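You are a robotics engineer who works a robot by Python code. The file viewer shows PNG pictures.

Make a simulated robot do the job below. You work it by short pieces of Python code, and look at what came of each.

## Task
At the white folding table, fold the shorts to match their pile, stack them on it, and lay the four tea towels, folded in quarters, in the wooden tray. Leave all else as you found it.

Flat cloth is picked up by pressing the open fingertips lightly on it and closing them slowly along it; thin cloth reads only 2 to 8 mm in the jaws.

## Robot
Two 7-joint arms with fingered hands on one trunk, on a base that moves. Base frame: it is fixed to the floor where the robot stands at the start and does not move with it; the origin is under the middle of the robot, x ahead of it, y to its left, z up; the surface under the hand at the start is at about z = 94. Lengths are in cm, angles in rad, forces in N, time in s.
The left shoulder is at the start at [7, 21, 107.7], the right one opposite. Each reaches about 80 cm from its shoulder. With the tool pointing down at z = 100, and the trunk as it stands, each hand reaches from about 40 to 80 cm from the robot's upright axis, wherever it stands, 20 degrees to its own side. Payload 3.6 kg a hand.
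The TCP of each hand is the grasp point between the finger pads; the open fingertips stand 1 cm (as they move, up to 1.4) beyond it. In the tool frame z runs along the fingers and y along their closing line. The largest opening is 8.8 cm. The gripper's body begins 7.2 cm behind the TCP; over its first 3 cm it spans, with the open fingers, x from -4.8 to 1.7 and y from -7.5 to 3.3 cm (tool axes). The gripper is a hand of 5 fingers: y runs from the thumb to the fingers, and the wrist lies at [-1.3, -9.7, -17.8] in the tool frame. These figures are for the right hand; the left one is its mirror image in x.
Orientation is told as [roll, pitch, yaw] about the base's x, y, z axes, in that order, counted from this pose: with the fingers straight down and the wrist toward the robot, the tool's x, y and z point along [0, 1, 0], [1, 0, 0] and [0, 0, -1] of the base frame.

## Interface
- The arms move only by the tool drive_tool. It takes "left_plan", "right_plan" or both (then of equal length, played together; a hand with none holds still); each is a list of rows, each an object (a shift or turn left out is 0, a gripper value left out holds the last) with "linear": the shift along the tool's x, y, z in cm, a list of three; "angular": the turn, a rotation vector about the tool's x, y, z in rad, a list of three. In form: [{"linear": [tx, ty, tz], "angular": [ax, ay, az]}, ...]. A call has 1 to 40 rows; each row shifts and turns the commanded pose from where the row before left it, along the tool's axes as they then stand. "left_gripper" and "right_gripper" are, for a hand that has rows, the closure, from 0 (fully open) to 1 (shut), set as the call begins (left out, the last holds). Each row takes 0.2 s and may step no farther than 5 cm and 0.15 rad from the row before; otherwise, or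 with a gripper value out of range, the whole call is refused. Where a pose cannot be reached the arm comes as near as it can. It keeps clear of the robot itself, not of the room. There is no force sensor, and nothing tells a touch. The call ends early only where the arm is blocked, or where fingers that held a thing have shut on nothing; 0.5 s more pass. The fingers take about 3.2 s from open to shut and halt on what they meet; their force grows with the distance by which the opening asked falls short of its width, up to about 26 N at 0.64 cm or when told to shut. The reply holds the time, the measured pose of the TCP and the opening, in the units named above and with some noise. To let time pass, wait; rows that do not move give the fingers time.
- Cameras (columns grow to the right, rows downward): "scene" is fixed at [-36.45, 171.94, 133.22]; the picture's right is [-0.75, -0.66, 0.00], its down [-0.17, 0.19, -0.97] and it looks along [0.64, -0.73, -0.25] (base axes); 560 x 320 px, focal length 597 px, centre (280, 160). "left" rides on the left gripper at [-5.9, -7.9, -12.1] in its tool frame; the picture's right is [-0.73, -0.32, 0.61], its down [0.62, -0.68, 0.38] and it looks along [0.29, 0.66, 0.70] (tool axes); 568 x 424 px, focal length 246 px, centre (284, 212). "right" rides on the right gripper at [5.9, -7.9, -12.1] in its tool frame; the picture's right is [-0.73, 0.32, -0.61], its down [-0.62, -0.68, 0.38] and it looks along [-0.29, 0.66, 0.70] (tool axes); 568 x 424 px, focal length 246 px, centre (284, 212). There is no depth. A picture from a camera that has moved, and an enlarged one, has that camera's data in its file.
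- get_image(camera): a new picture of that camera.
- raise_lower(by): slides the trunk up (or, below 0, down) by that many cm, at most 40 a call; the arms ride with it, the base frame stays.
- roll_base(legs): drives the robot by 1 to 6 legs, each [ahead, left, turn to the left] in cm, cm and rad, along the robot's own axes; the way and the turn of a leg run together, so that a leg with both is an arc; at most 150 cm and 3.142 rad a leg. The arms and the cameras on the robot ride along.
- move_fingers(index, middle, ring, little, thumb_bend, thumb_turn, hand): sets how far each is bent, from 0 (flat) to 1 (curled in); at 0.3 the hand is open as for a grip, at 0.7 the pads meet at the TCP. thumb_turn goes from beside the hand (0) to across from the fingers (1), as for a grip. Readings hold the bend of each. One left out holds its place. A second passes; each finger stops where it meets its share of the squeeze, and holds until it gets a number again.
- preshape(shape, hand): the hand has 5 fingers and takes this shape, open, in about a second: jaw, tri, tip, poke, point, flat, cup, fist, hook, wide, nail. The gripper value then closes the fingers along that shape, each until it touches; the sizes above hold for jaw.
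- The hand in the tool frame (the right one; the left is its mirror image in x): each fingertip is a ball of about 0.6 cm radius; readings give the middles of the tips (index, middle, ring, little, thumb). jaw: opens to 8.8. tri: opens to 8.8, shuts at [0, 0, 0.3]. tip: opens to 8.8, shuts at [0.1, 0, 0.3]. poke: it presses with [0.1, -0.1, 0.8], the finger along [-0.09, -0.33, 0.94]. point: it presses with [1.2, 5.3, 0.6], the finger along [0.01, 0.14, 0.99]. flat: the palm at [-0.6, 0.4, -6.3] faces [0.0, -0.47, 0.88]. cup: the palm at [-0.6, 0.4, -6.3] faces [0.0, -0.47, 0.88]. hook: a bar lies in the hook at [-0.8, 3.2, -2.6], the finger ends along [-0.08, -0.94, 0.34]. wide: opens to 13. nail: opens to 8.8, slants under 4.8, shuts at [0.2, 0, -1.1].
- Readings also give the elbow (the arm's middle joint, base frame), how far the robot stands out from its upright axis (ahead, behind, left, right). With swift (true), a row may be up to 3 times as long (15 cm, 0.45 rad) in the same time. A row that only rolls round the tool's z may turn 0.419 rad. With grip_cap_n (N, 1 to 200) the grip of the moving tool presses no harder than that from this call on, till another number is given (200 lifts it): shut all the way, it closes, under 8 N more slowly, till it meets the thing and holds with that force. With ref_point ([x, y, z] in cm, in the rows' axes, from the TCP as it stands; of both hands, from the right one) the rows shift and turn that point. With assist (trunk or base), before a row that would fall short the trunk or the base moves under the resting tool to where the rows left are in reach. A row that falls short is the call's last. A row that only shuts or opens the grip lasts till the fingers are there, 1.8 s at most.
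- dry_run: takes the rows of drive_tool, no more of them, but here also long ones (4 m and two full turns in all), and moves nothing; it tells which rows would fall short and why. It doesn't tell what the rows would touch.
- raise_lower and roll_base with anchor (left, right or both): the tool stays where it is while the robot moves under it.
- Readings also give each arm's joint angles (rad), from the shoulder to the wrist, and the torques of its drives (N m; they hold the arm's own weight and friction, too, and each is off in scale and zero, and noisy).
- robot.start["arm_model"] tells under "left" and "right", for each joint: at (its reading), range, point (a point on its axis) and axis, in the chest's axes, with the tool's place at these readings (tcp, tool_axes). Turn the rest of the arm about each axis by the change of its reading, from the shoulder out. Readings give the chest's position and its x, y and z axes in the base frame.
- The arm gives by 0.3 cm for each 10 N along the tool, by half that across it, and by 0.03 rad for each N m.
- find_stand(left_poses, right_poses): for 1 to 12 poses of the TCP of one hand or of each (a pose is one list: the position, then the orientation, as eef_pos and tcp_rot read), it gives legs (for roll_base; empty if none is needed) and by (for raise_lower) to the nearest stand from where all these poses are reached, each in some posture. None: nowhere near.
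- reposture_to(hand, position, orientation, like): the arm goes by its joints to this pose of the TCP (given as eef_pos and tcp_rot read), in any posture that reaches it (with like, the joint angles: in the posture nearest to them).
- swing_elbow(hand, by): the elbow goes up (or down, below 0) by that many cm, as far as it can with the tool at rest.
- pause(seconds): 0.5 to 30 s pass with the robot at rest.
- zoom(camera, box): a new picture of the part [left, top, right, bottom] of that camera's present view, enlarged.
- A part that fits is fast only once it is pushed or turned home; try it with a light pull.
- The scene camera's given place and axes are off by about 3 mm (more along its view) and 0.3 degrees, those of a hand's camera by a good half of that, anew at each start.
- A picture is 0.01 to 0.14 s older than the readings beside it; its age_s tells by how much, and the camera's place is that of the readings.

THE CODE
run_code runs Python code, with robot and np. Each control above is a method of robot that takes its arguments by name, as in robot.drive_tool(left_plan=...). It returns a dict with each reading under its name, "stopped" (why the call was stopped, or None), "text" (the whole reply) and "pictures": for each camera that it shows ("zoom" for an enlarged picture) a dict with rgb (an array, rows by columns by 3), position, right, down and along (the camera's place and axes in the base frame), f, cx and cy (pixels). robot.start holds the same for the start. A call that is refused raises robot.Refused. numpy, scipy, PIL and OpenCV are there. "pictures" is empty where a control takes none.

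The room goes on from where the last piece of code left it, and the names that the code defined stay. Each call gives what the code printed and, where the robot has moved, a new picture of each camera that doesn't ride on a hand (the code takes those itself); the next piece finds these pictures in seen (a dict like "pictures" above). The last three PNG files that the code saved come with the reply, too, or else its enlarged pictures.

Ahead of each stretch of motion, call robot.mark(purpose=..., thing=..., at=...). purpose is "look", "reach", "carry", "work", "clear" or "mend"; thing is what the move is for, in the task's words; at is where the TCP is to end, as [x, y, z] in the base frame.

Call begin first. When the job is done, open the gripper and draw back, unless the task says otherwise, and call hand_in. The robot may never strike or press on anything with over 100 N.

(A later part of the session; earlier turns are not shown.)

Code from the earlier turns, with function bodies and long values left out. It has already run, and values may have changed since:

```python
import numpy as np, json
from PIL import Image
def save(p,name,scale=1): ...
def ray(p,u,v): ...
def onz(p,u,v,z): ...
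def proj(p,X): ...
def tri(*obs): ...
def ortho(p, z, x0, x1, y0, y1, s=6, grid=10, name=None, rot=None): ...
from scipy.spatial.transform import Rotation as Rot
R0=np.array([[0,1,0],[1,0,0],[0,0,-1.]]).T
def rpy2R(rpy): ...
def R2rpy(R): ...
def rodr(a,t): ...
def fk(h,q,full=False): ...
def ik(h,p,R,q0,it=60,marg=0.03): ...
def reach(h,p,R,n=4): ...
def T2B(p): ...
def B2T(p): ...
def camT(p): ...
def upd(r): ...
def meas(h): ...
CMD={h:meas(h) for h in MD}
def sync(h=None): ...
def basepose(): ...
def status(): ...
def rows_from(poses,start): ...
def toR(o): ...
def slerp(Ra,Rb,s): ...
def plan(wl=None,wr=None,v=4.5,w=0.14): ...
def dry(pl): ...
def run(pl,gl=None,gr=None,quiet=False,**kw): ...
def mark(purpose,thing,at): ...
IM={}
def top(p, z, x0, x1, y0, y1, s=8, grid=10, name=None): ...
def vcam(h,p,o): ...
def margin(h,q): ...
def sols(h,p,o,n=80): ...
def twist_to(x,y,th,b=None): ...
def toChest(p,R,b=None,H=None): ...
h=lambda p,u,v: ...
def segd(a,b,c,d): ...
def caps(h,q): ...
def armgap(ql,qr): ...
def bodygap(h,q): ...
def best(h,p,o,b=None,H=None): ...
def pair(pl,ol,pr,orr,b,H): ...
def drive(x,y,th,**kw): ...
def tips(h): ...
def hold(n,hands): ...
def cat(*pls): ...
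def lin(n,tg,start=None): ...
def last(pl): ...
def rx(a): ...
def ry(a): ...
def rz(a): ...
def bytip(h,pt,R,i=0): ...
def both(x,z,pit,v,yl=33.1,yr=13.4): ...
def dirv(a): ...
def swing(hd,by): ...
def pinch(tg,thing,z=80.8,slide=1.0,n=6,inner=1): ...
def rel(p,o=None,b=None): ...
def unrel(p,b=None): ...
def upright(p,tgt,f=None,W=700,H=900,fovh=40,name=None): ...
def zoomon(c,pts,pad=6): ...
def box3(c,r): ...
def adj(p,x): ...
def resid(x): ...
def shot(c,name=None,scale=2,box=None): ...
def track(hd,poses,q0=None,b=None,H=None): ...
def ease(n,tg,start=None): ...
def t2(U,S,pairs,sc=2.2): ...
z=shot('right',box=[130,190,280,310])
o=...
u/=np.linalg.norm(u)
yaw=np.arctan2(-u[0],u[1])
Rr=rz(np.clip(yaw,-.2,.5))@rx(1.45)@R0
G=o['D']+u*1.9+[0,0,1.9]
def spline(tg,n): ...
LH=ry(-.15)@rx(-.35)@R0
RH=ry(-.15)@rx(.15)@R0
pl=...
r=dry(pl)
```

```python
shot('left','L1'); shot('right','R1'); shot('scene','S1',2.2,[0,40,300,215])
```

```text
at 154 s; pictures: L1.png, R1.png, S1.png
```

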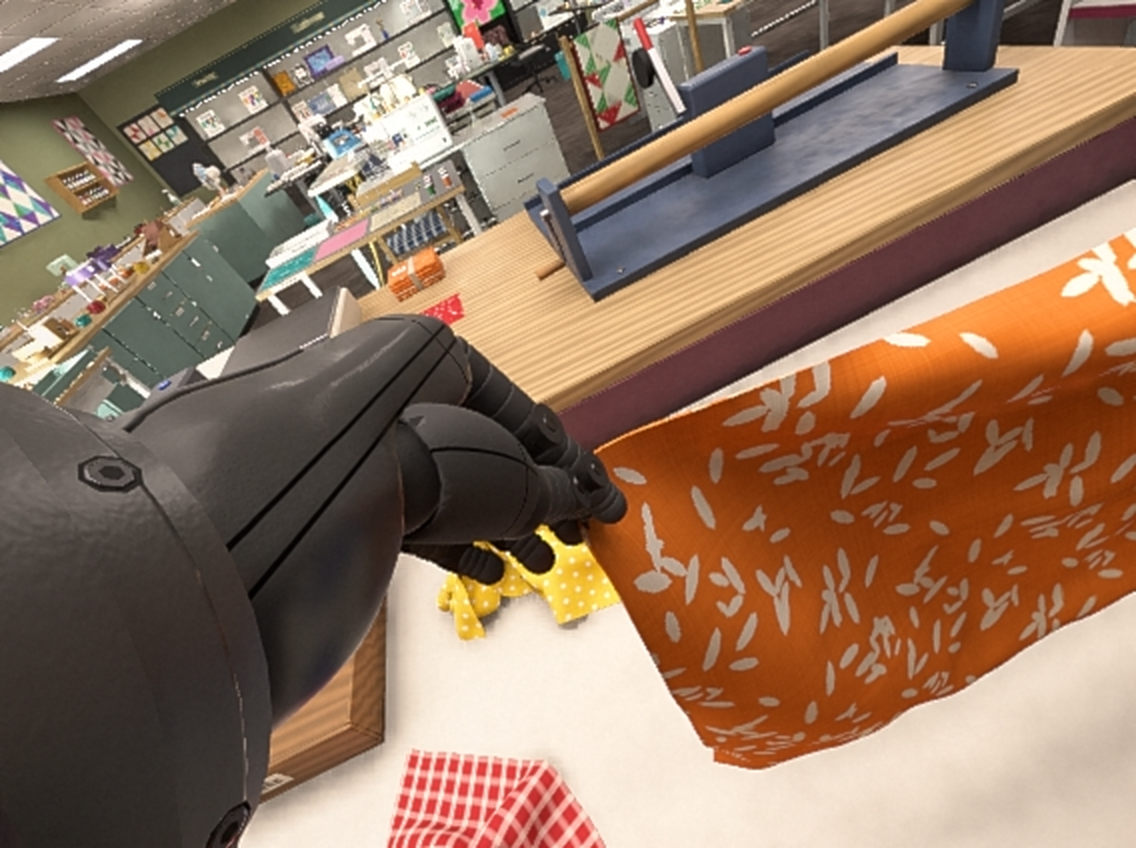

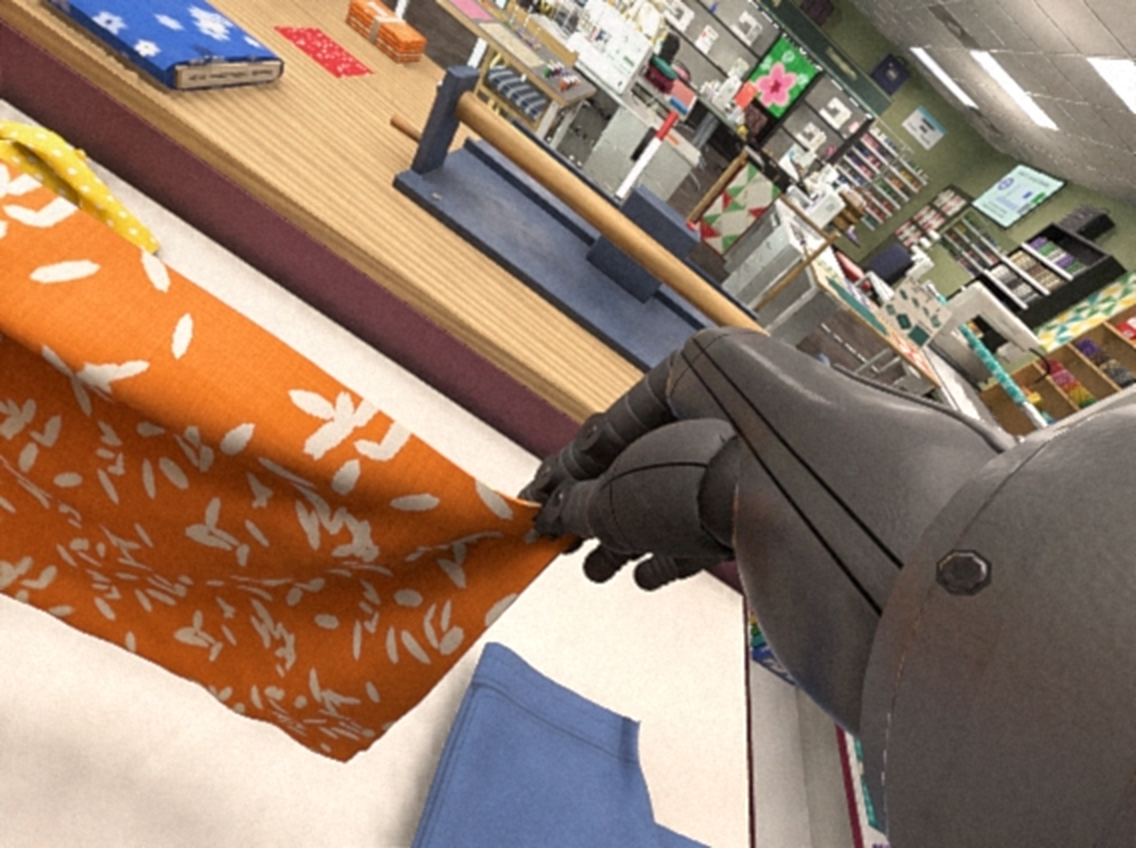

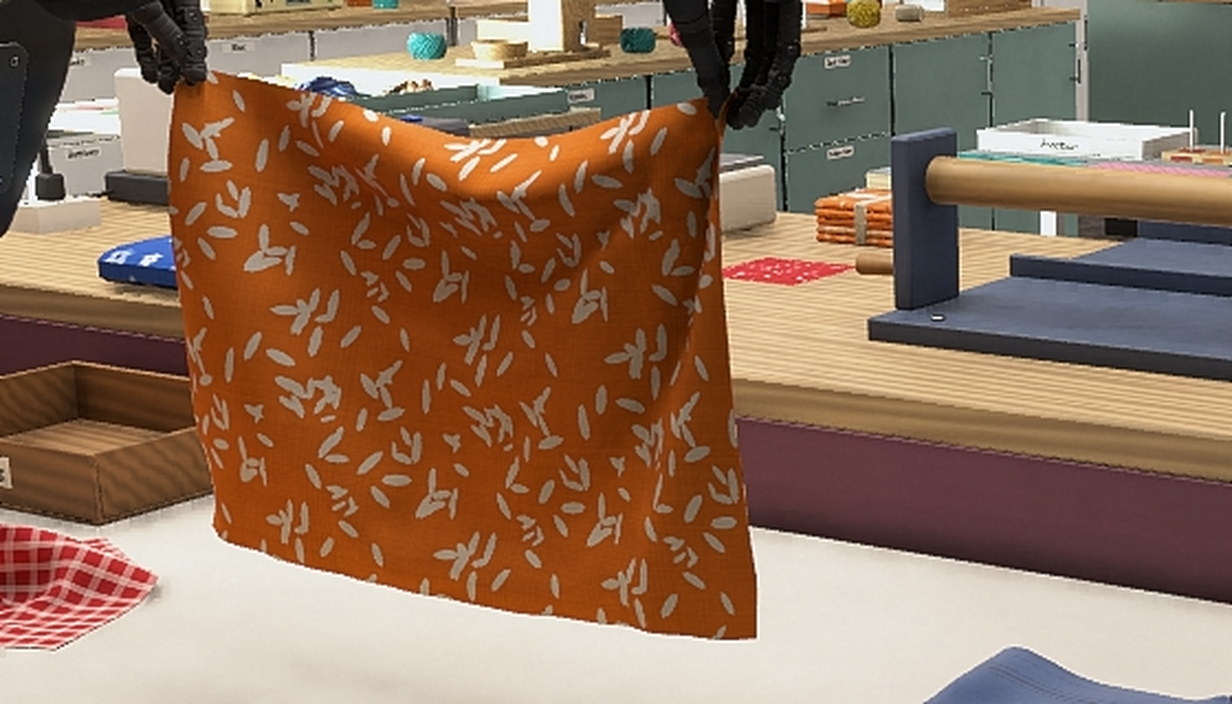

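```python
L1,R1,S1=IM['L1'],IM['R1'],IM['S1']
print(tri(h(L1,713,762),(S1,213/2.2,533/2.2)),tri(h(R1,346,763),(S1,757/2.2,638/2.2)))
YL,YR=91.7,48.3
def two(x,z,oL=None,oR=None,yl=None,yr=None): return ([x,YL if yl is None else yl,z],oL),([x,YR if yr is None else yr,z],oR)
def sp2(W,n): return spline({'left':[w[0] for w in W],'right':[w[1] for w in W]},n)
LH2=ry(-.1)@rx(-.25)@R0; RH2=ry(-.1)@rx(.1)@R0
W=[two(21.5,113.5),two(25,107.5),two(32,101),two(39,94.5,LH2,RH2)]
pl=sp2(W,20); r=dry(pl)
if 'short' not in r['text']:
    mark('work','orange tea towel',W[-1][1][0]); run(pl)
    shot('left','L1'); shot('right','R1'); shot('scene','S1',2.2,[0,90,300,260])
```

```text
(array([22.69, 92.75, 88.37]), [0.2, 0.2]) (array([20.99, 46.21, 88.76]), [0.07, 0.07])
20 rows: every row is in reach
left fingertips at the last pose, as now bent (base frame): [[113.8, 78.6, 94.5], [115.5, 78.5, 93.9], [116.7, 79.2, 93.9], [118.1, 79.4, 94.6], [114.7, 78.0, 94.6]]
right fingertips at the last pose, as now bent (base frame): [[72.7, 69.1, 94.2], [71.0, 68.8, 93.9], [69.7, 69.1, 94.2], [68.4, 68.7, 95.1], [72.0, 69.0, 94.4]]
t 159.4 stopped None base [-29.48  64.38  -0.  ] H 132.77 out [72.0, 27.0, 45.0, 39.0]
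  left [39.02 91.78 94.5 ] [-0.25 -0.1   0.  ] w 0.0 err [0.02 0.08 0.  ] q [ 1.35  0.65 -2.02  0.95  1.78 -0.21  0.36] elb [  2.6  101.44 125.9 ]
  right [38.98 48.29 94.5 ] [ 0.1 -0.1  0. ] w 0.0 err [-0.02 -0.01  0.  ] q [ 1.45  0.41 -2.17  1.09  0.84 -0.44  1.46] elb [  6.3   32.91 127.7 ]
at 159 s; pictures: scene, L1.png, R1.png, S1.png
```

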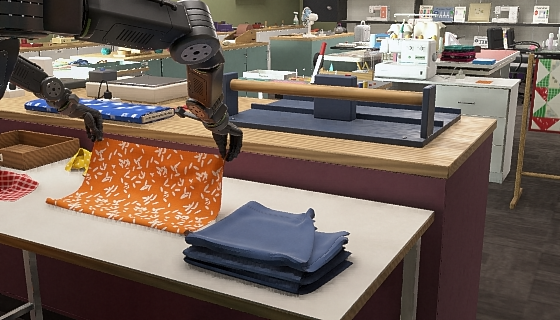

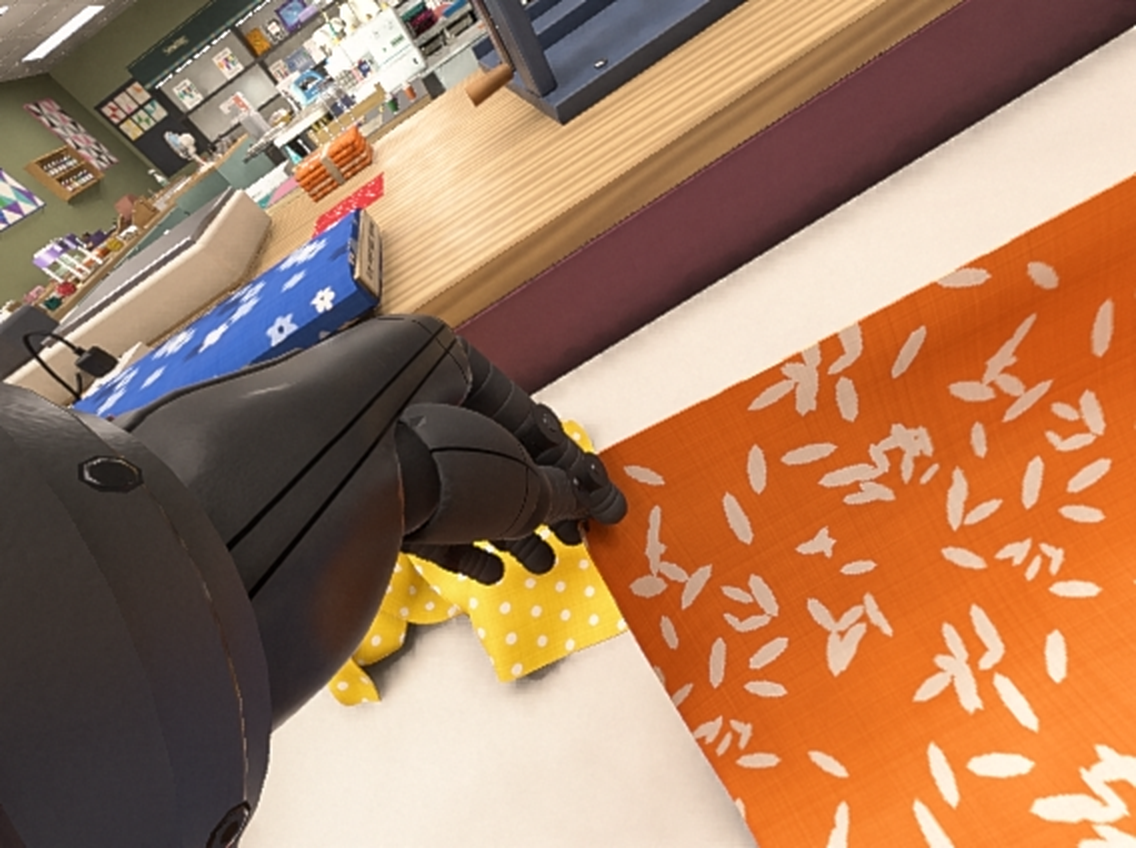

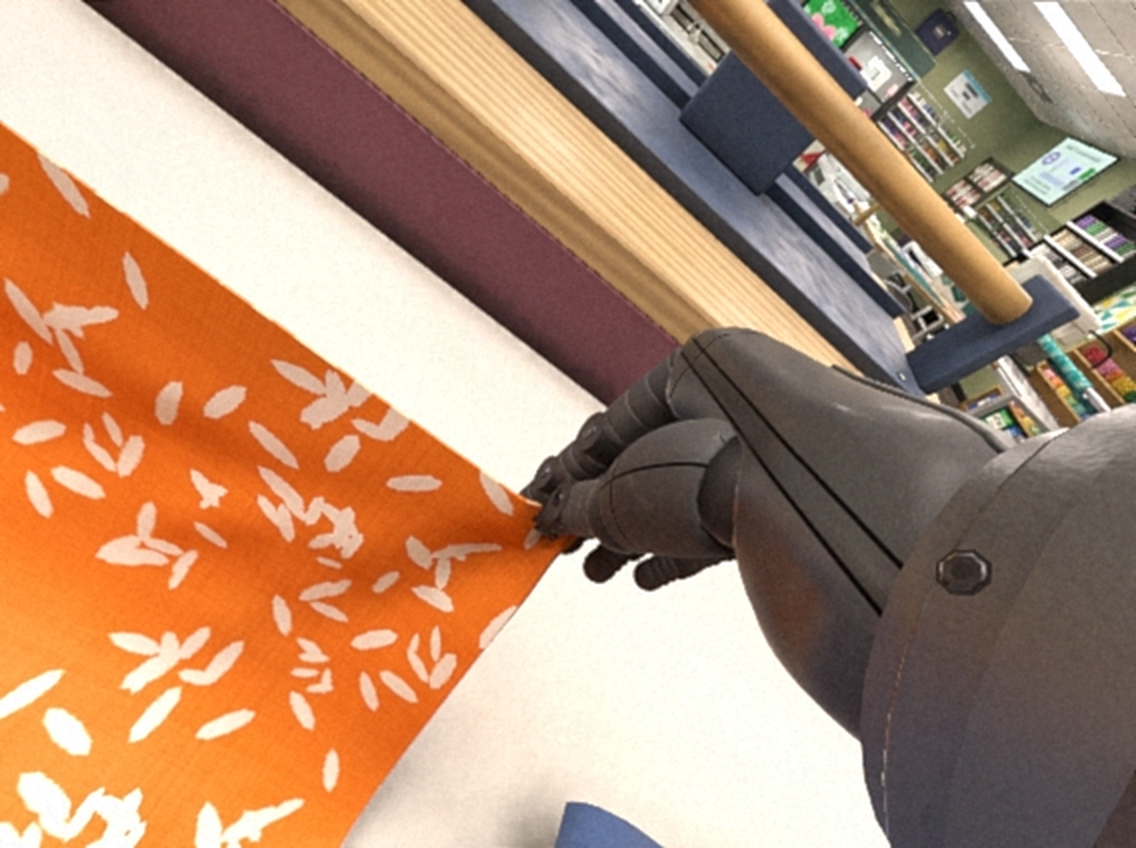

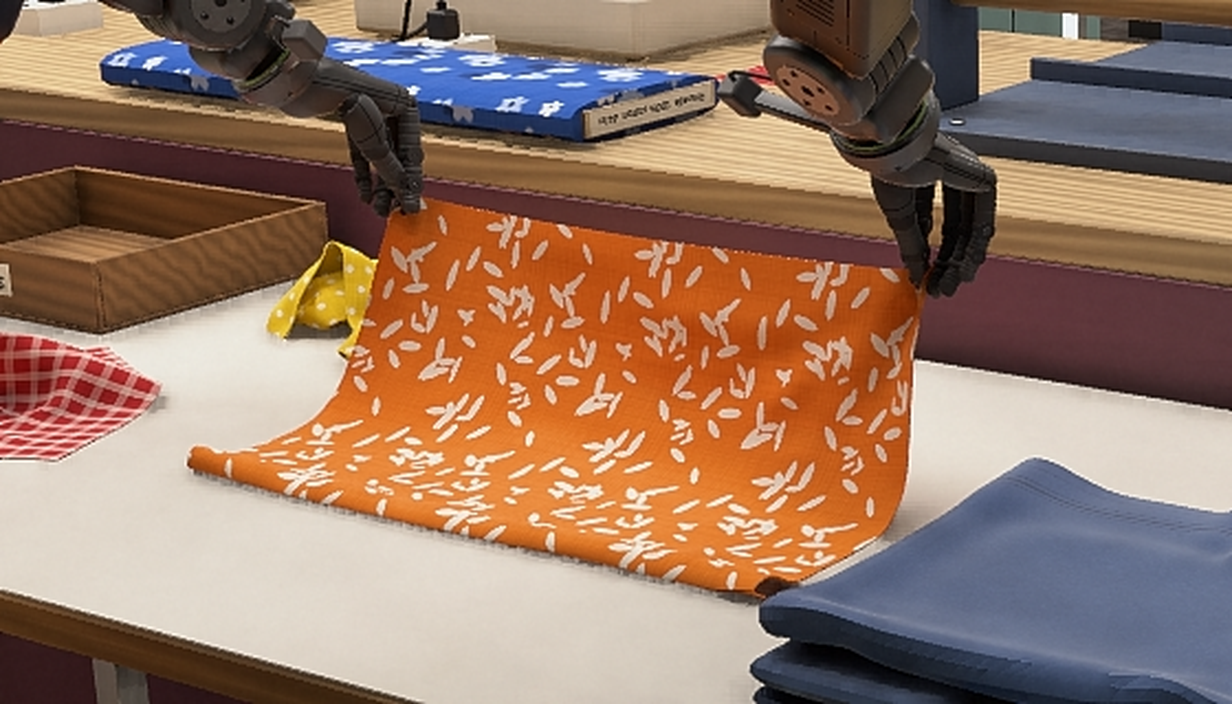

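```python
shot('scene','S2',1.8,[35,185,95,220]); shot('scene','S3',1.8,[150,210,220,250])
S1=IM['S1']; print(onz(S1,188/2.2,470/2.2,80.2),onz(S1,757/2.2,596/2.2,80.2))
```

```text
[19.61 93.47 80.2 ] [19.76 46.77 80.2 ]
at 159 s; pictures: S2.png, S3.png
```

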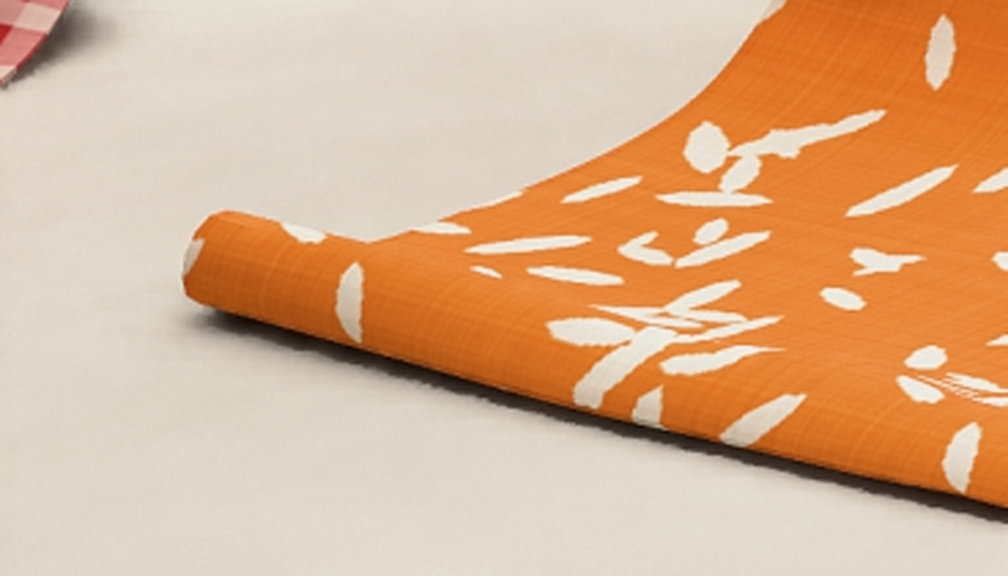

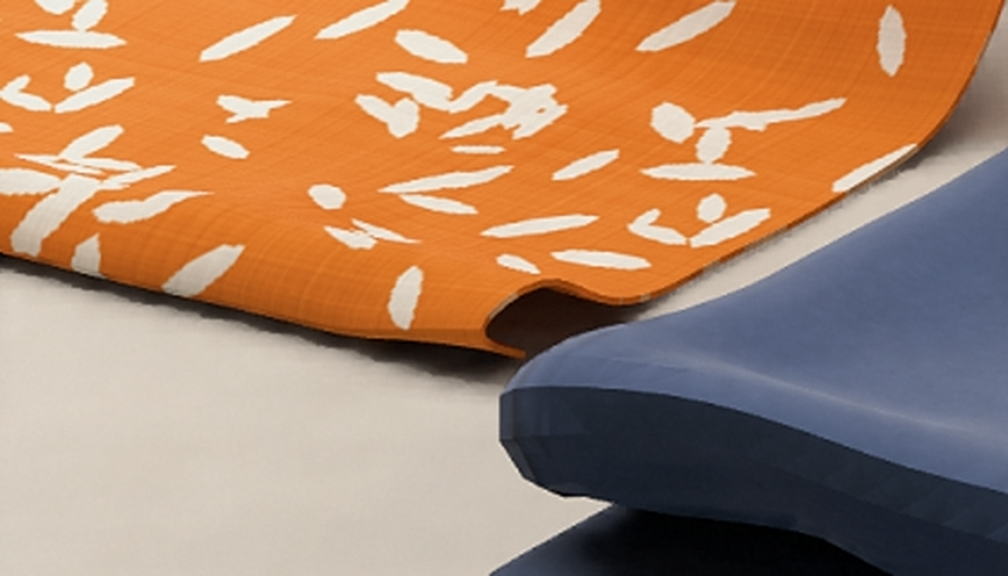

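```python
W=[two(43.5,95.5,ry(-.2)@rx(-.25)@R0,ry(-.2)@rx(.1)@R0)]
pl=sp2(W,5); r=dry(pl)
if 'short' not in r['text']:
    mark('work','orange tea towel',W[-1][1][0]); run(pl)
    shot('scene','S1',2.2,[20,110,280,260]); top(IM['S1'],80.1,10,45,40,100,s=16,grid=5,name='o2')
```

```text
5 rows: every row is in reach
left fingertips at the last pose, as now bent (base frame): [[114.8, 74.2, 95.5], [116.4, 74.0, 94.9], [117.7, 74.7, 94.9], [119.0, 75.0, 95.6], [115.6, 73.6, 95.6]]
right fingertips at the last pose, as now bent (base frame): [[73.7, 64.7, 95.2], [72.0, 64.4, 95.0], [70.7, 64.7, 95.2], [69.3, 64.4, 96.1], [72.9, 64.6, 95.5]]
t 161.8 stopped None base [-29.48  64.38  -0.  ] H 132.77 out [76.0, 27.0, 41.0, 36.0]
  left [43.46 91.82 95.57] [-0.25 -0.2  -0.  ] w 0.0 err [-0.04  0.12  0.07] q [ 1.2   0.53 -1.65  0.64  1.96 -0.3  -0.12] elb [  3.47  97.88 122.3 ]
  right [43.47 48.32 95.47] [ 0.1  -0.19  0.  ] w 0.0 err [-0.03  0.02 -0.03] q [ 1.4   0.31 -2.15  0.85  0.87 -0.34  1.38] elb [  6.84  35.87 126.1 ]
at 162 s; pictures: scene, S1.png, o2.png
```

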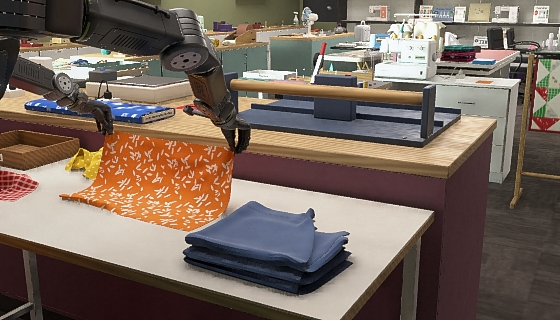

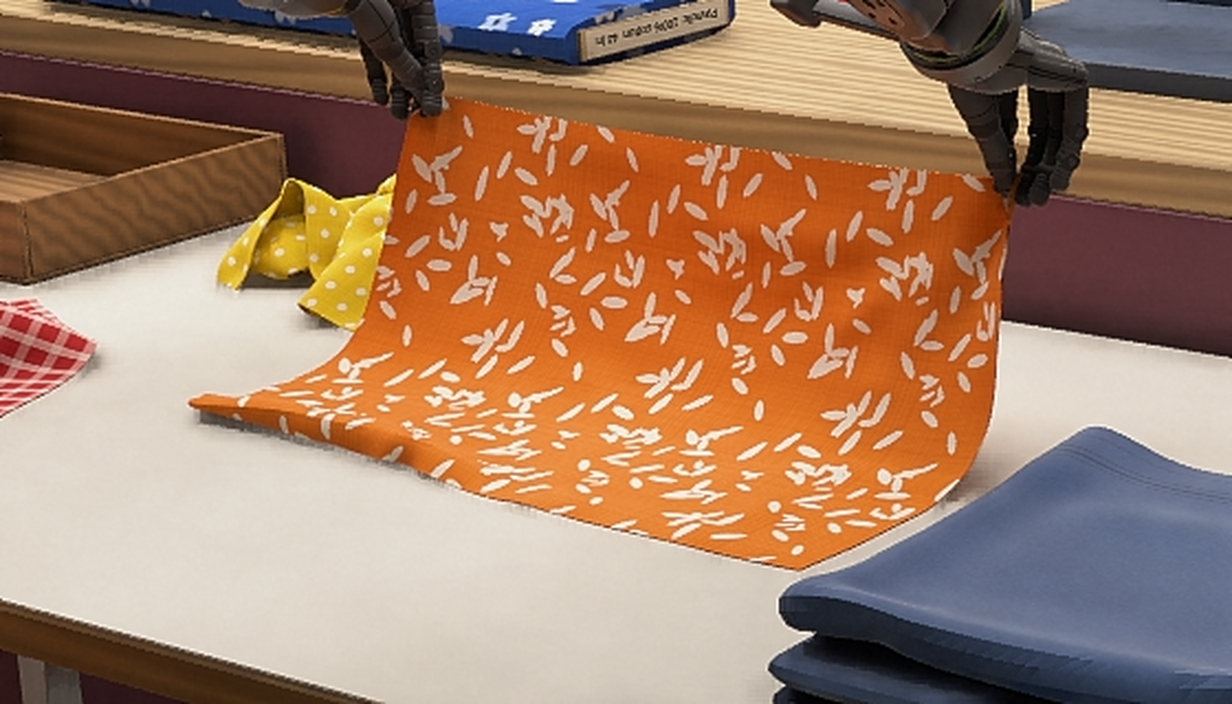

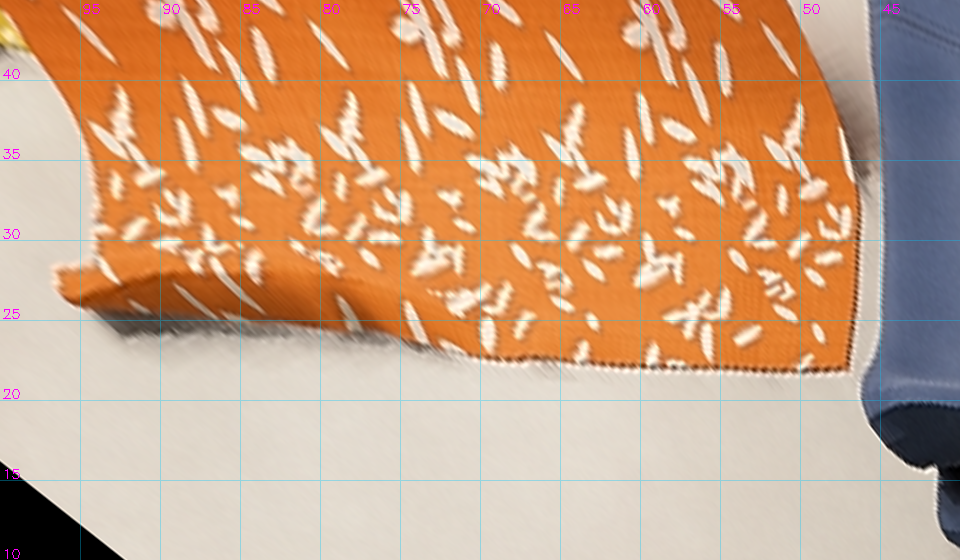

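```python
oL=lambda p:ry(p)@rx(-.15)@R0; oR=lambda p:ry(p)@rx(.05)@R0
W=[two(36.5,94,oL(-.25),oR(-.25)),two(29.5,88.5,oL(-.42),oR(-.42)),two(23.6,82.3,oL(-.55),oR(-.55))]
pl=sp2(W,15); r=dry(pl)
if 'short' not in r['text']:
    mark('work','orange tea towel',W[-1][1][0]); run(pl)
    shot('left','L1'); shot('right','R1'); shot('scene','S1',2.2,[20,130,260,260])
```

```text
15 rows: every row is in reach
left fingertips at the last pose, as now bent (base frame): [[110.6, 93.5, 82.1], [112.3, 93.3, 82.0], [113.5, 94.1, 81.9], [114.8, 94.7, 82.7], [111.4, 93.1, 82.6]]
right fingertips at the last pose, as now bent (base frame): [[69.4, 84.1, 82.2], [67.8, 83.7, 82.0], [66.4, 84.1, 82.1], [65.1, 84.1, 83.0], [68.7, 84.0, 82.4]]
t 166.2 stopped None base [-29.49  64.38  -0.  ] H 132.86 out [55.0, 27.0, 49.0, 43.0]
  left [23.58 91.76 82.33] [-0.15 -0.55 -0.  ] w 0.0 err [-0.02  0.06  0.03] q [ 0.93  0.79 -2.11  1.32  2.19  0.87 -0.36] elb [ -4.71 105.07 117.8 ]
  right [23.63 48.3  82.28] [ 0.05 -0.55 -0.  ] w 0.0 err [ 0.03 -0.   -0.02] q [ 0.84  0.58 -1.93  1.4  -0.65 -1.04  2.3 ] elb [ -2.97  28.37 113.9 ]
at 166 s; pictures: scene, L1.png, R1.png, S1.png
```

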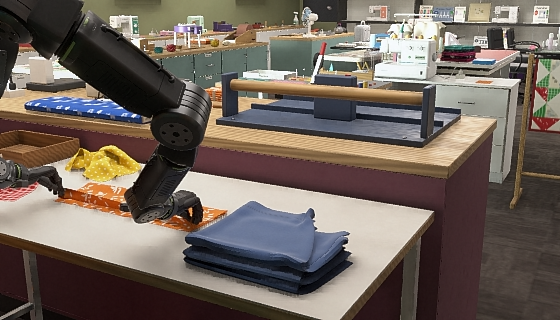

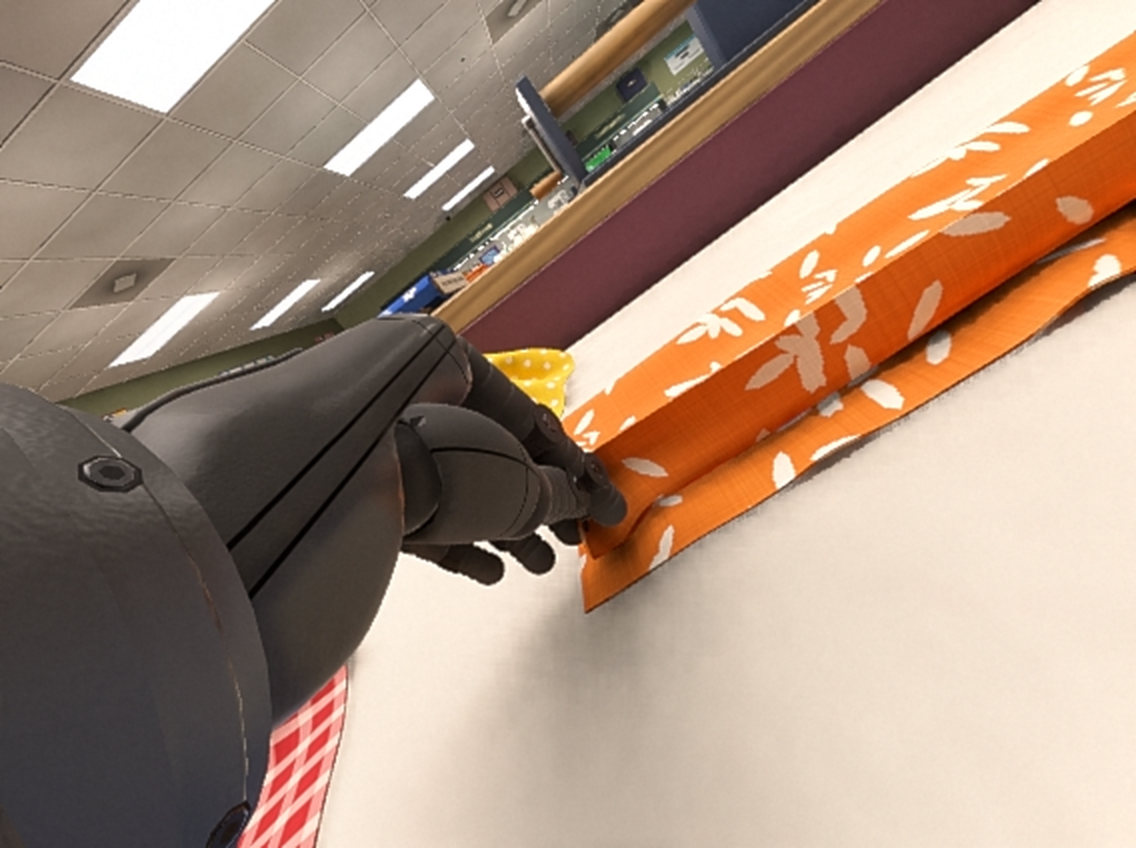

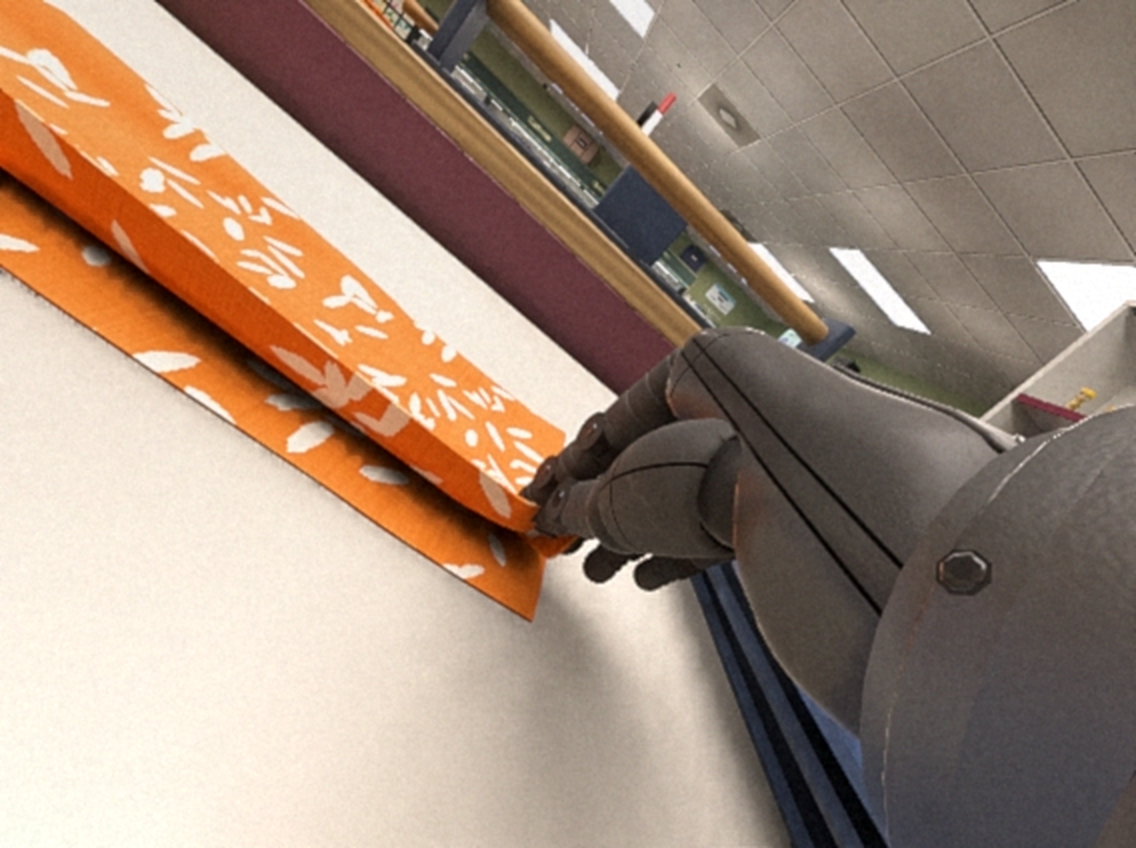

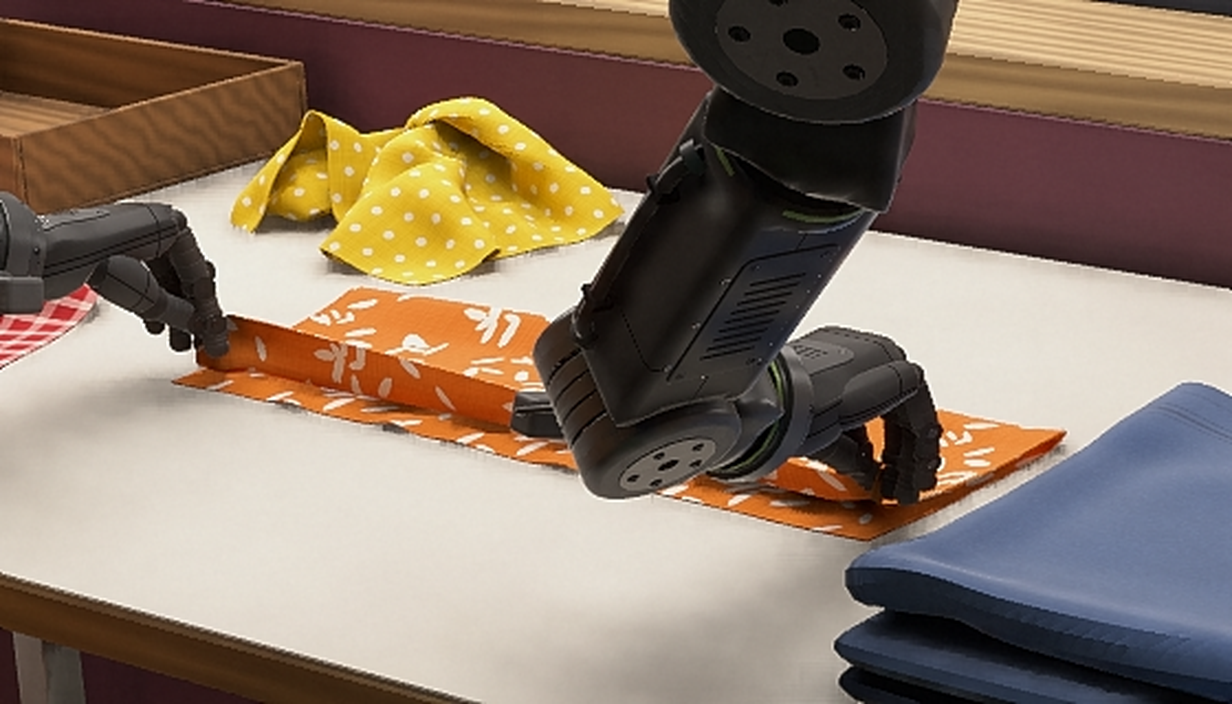

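```python
L1,R1=IM['L1'],IM['R1']; cl=onz(L1,293,306,80.15); cr=onz(R1,266.5,310.5,80.15); print(cl,cr)
a=lin(3,{'left':([cl[0]+.6,YL,82.0],None),'right':([cr[0]+.6,YR,82.0],None)})
mark('work','orange tea towel',a['right'][-1][0]); run(a,quiet=True)
a=lin(5,{'left':([cl[0]-.4,YL,82.8],None),'right':([cr[0]-.4,YR,82.8],None)})
a=cat(a,lin(3,{'left':([cl[0]-2.5,YL,87],oL(-.4)),'right':([cr[0]-2.5,YR,87],oR(-.4))},last(a)))
mark('clear','orange tea towel',a['right'][-1][0]); run(a,gl=.68,gr=.68)
shot('left','L1'); shot('right','R1'); shot('scene','S1',2.2,[20,130,260,260])
```

```text
[22.38 93.35 80.15] [21.69 47.25 80.15]
t 169.4 stopped None base [-29.49  64.38  -0.  ] H 132.79 out [53.0, 27.0, 53.0, 47.0]
  left [19.89 91.82 86.99] [-0.15 -0.41  0.  ] w 2.8 err [ 0.01  0.12 -0.01] q [ 1.06  1.01 -2.1   1.7   2.42  0.77 -0.67] elb [ -7.19 109.6  122.5 ]
  right [19.25 48.3  87.02] [ 0.05 -0.4   0.01] w 2.87 err [0.05 0.   0.02] q [ 0.95  0.75 -1.96  1.79 -0.42 -1.1   2.08] elb [ -3.29  24.04 117.7 ]
at 169 s; pictures: scene, L1.png, R1.png, S1.png
```

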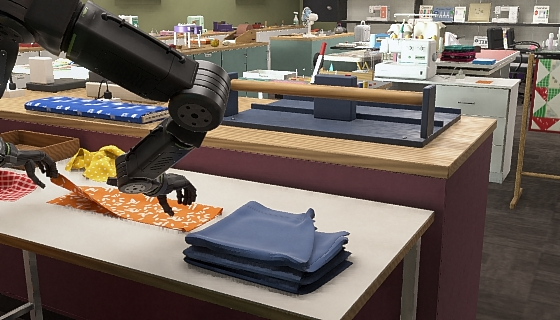

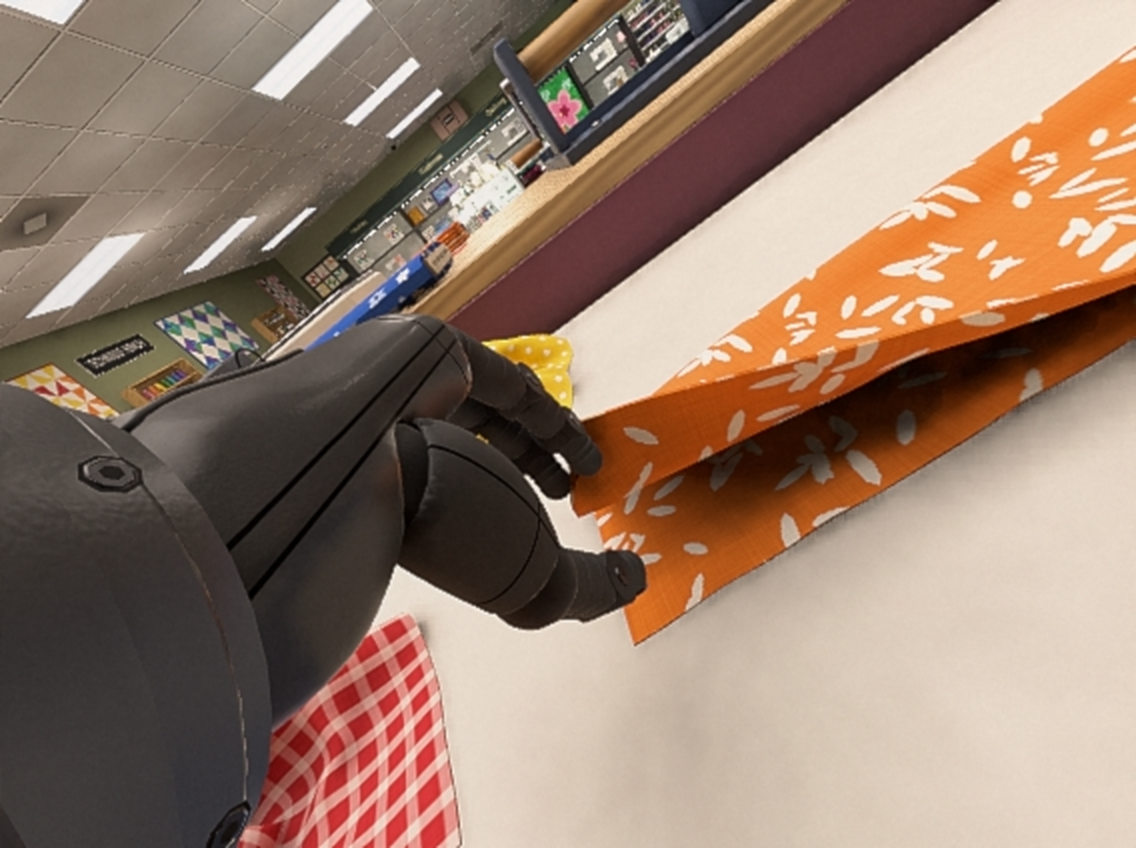

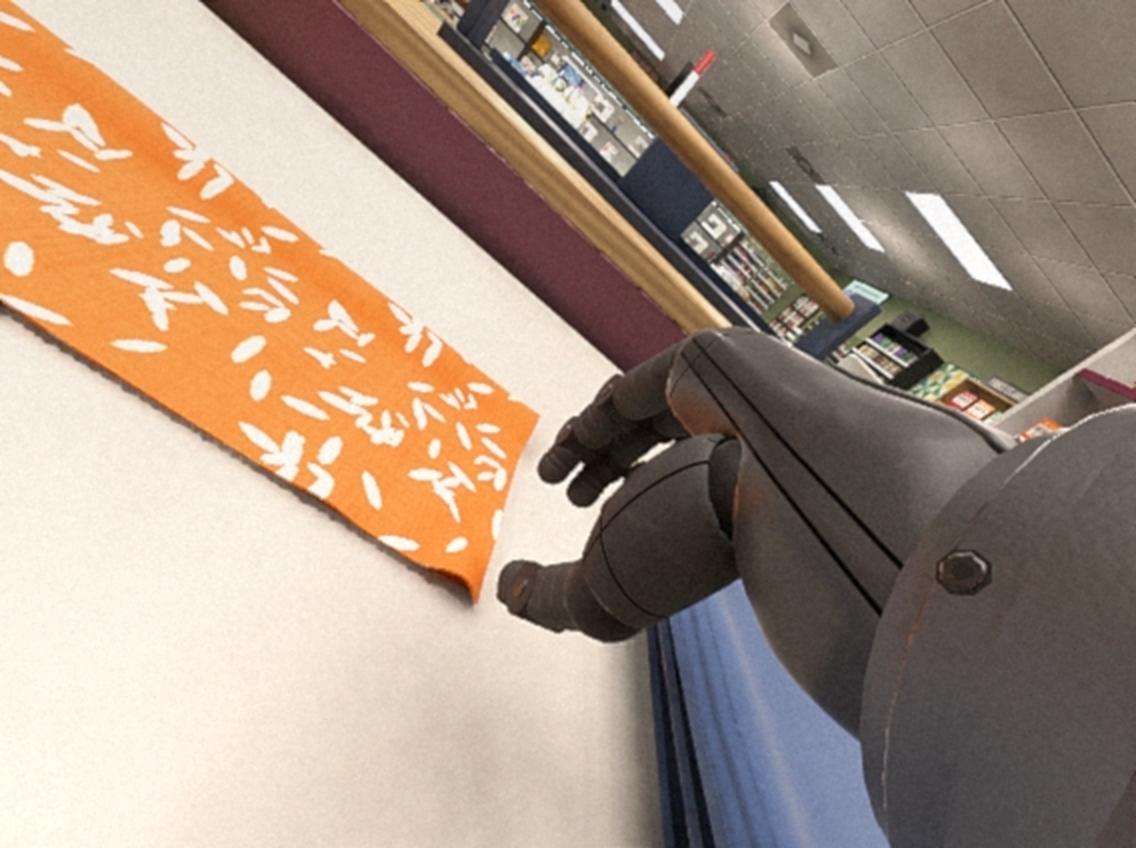

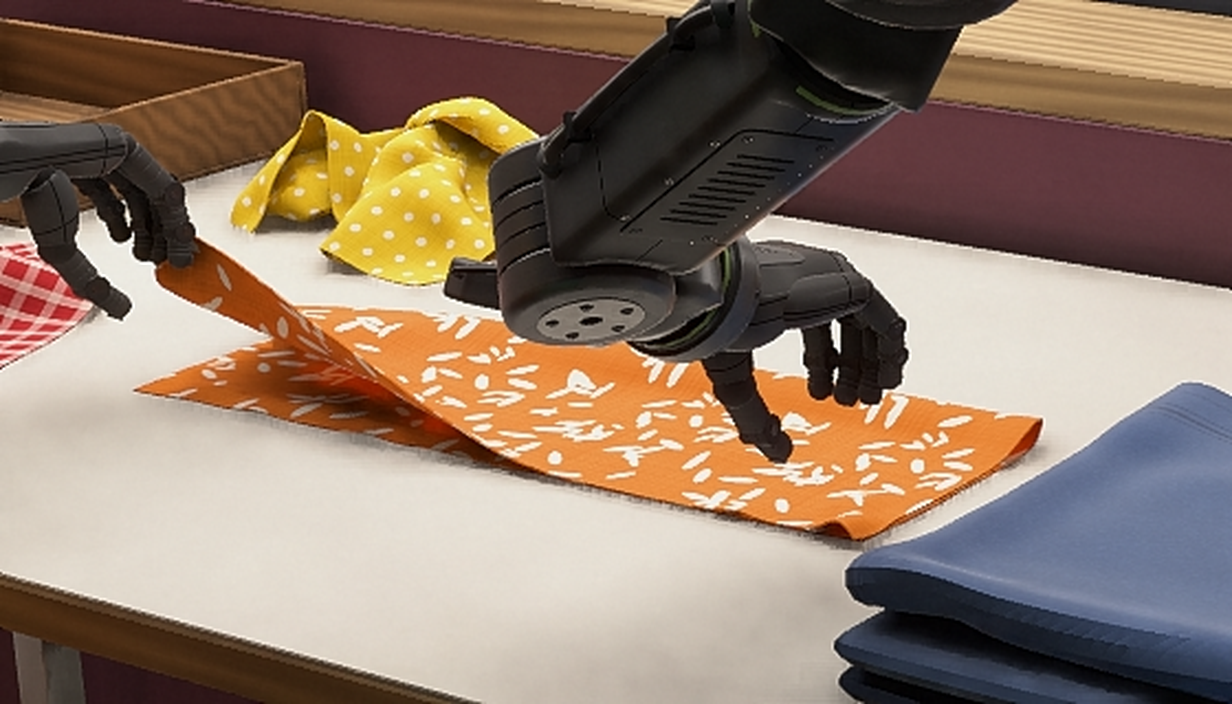

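```python
L1=IM['L1']; cl=onz(L1,318.5,322.5,80.15); print(cl,tips('left'))
Rn=oL(-.1); p=bytip('left',[cl[0]+1.0,92.0,82.4],Rn)
mark('mend','orange tea towel',p); run(ease(5,{'left':(p,Rn)}))
r=upd(robot.move_fingers(hand='left',index=.3)); print(r['left_bend'])
shot('left','L1'); shot('scene','S1',2.2,[20,130,260,260])
```

```text
[20.52 93.95 80.15] [[21.83 91.27 87.58]
 [21.89 92.6  87.36]
 [21.93 94.04 87.52]
 [21.79 95.53 88.34]
 [18.14 91.8  85.86]]
t 171.1 stopped None base [-29.49  64.38  -0.  ] H 132.79 out [54.0, 27.0, 52.0, 47.0]
  left [19.51 92.65 82.43] [-0.15 -0.1   0.  ] w 2.8 err [0.02 0.09 0.01] q [ 1.16  0.91 -2.21  1.54  2.79  0.49 -0.81] elb [ -4.32 107.75 123.  ]
  right [19.21 48.31 87.  ] [ 0.05 -0.4   0.01] w 2.87 err [0.01 0.01 0.  ] q [ 0.95  0.75 -1.96  1.79 -0.42 -1.1   2.08] elb [ -3.29  24.04 117.7 ]
[0.33, 0.57, 0.57, 0.57, 0.56, 1.0]
at 173 s; pictures: scene, L1.png, S1.png
```

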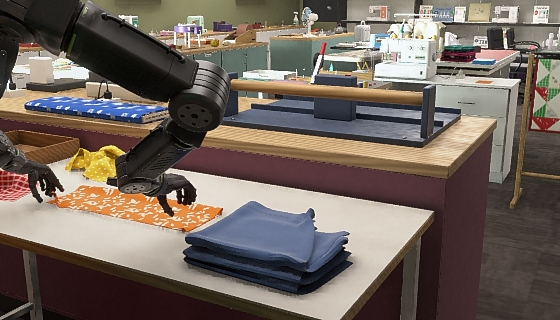

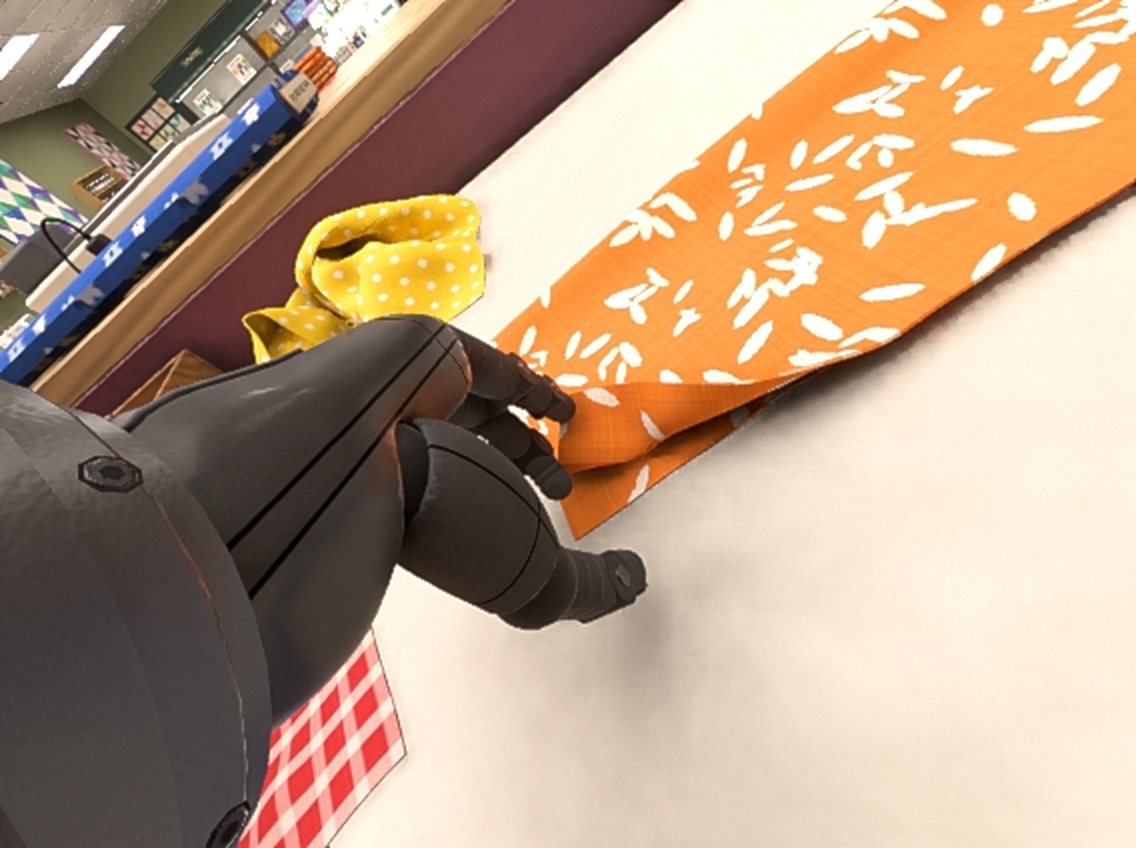

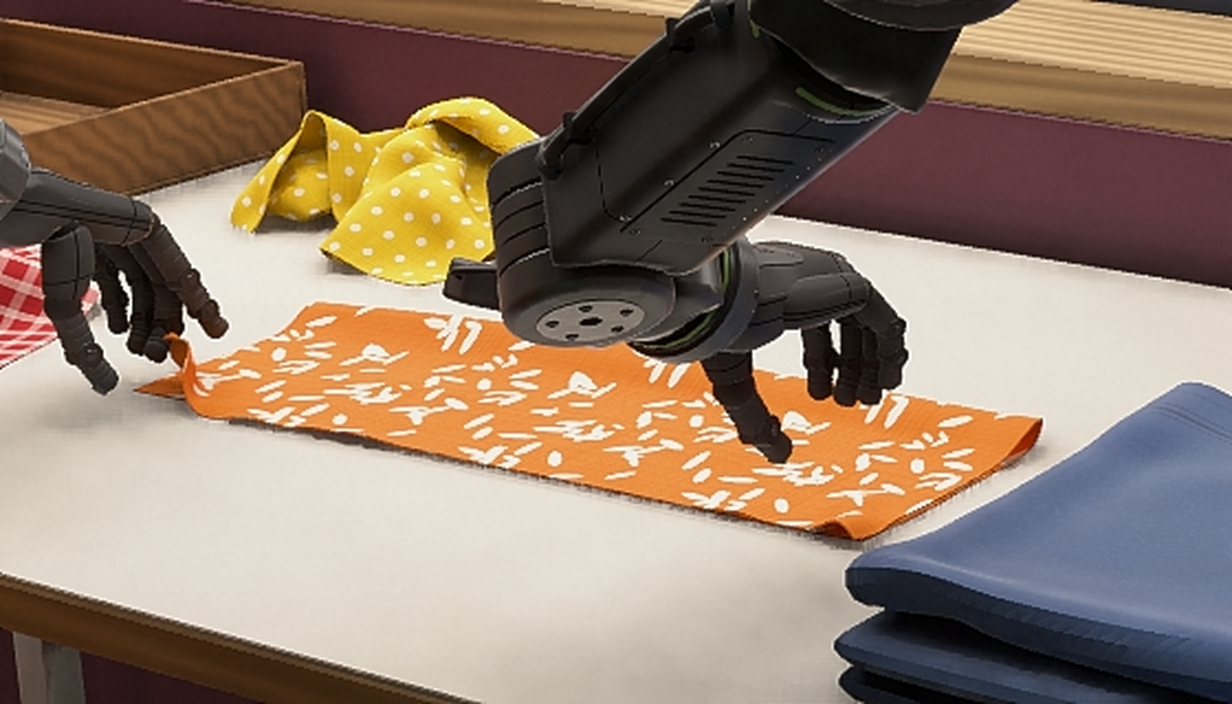

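```python
p=CMD['left'][0]
pl=plan(wl=[(p+[-5.5,2.2,0],None,1.5),(p+[-6,2.2,5],None,3)]); r=dry(pl)
mark('clear','orange tea towel',p+[-6,2.2,5]); run(pl)
shot('left','L1'); shot('scene','S1',2.2,[20,130,260,260])
a=top(IM['L1'],80.4,12,45,65,100,s=18,grid=5); b_=top(shot('right'),80.4,12,45,40,75,s=18,grid=5); Image.fromarray(np.hstack([a,b_])).save('o2.png')
```

```text
6 rows: every row is in reach
left fingertips at the last pose, as now bent (base frame): [[112.6, 99.2, 87.8], [113.3, 102.4, 87.1], [114.7, 102.6, 87.2], [116.1, 102.9, 88.0], [111.5, 106.2, 86.9]]
t 174.7 stopped None base [-29.48  64.37  -0.  ] H 132.79 out [52.0, 27.0, 56.0, 47.0]
  left [13.38 94.85 87.37] [-0.15 -0.1   0.  ] w 5.56 err [-0.1   0.1  -0.05] q [ 1.27  1.18 -2.27  1.87  2.81  0.55 -0.95] elb [ -9.86 112.42 126.9 ]
  right [19.2  48.31 87.01] [ 0.05 -0.4   0.01] w 2.87 err [0.   0.01 0.01] q [ 0.95  0.75 -1.96  1.78 -0.42 -1.1   2.08] elb [ -3.29  24.04 117.7 ]
at 175 s; pictures: scene, L1.png, S1.png, o2.png
```

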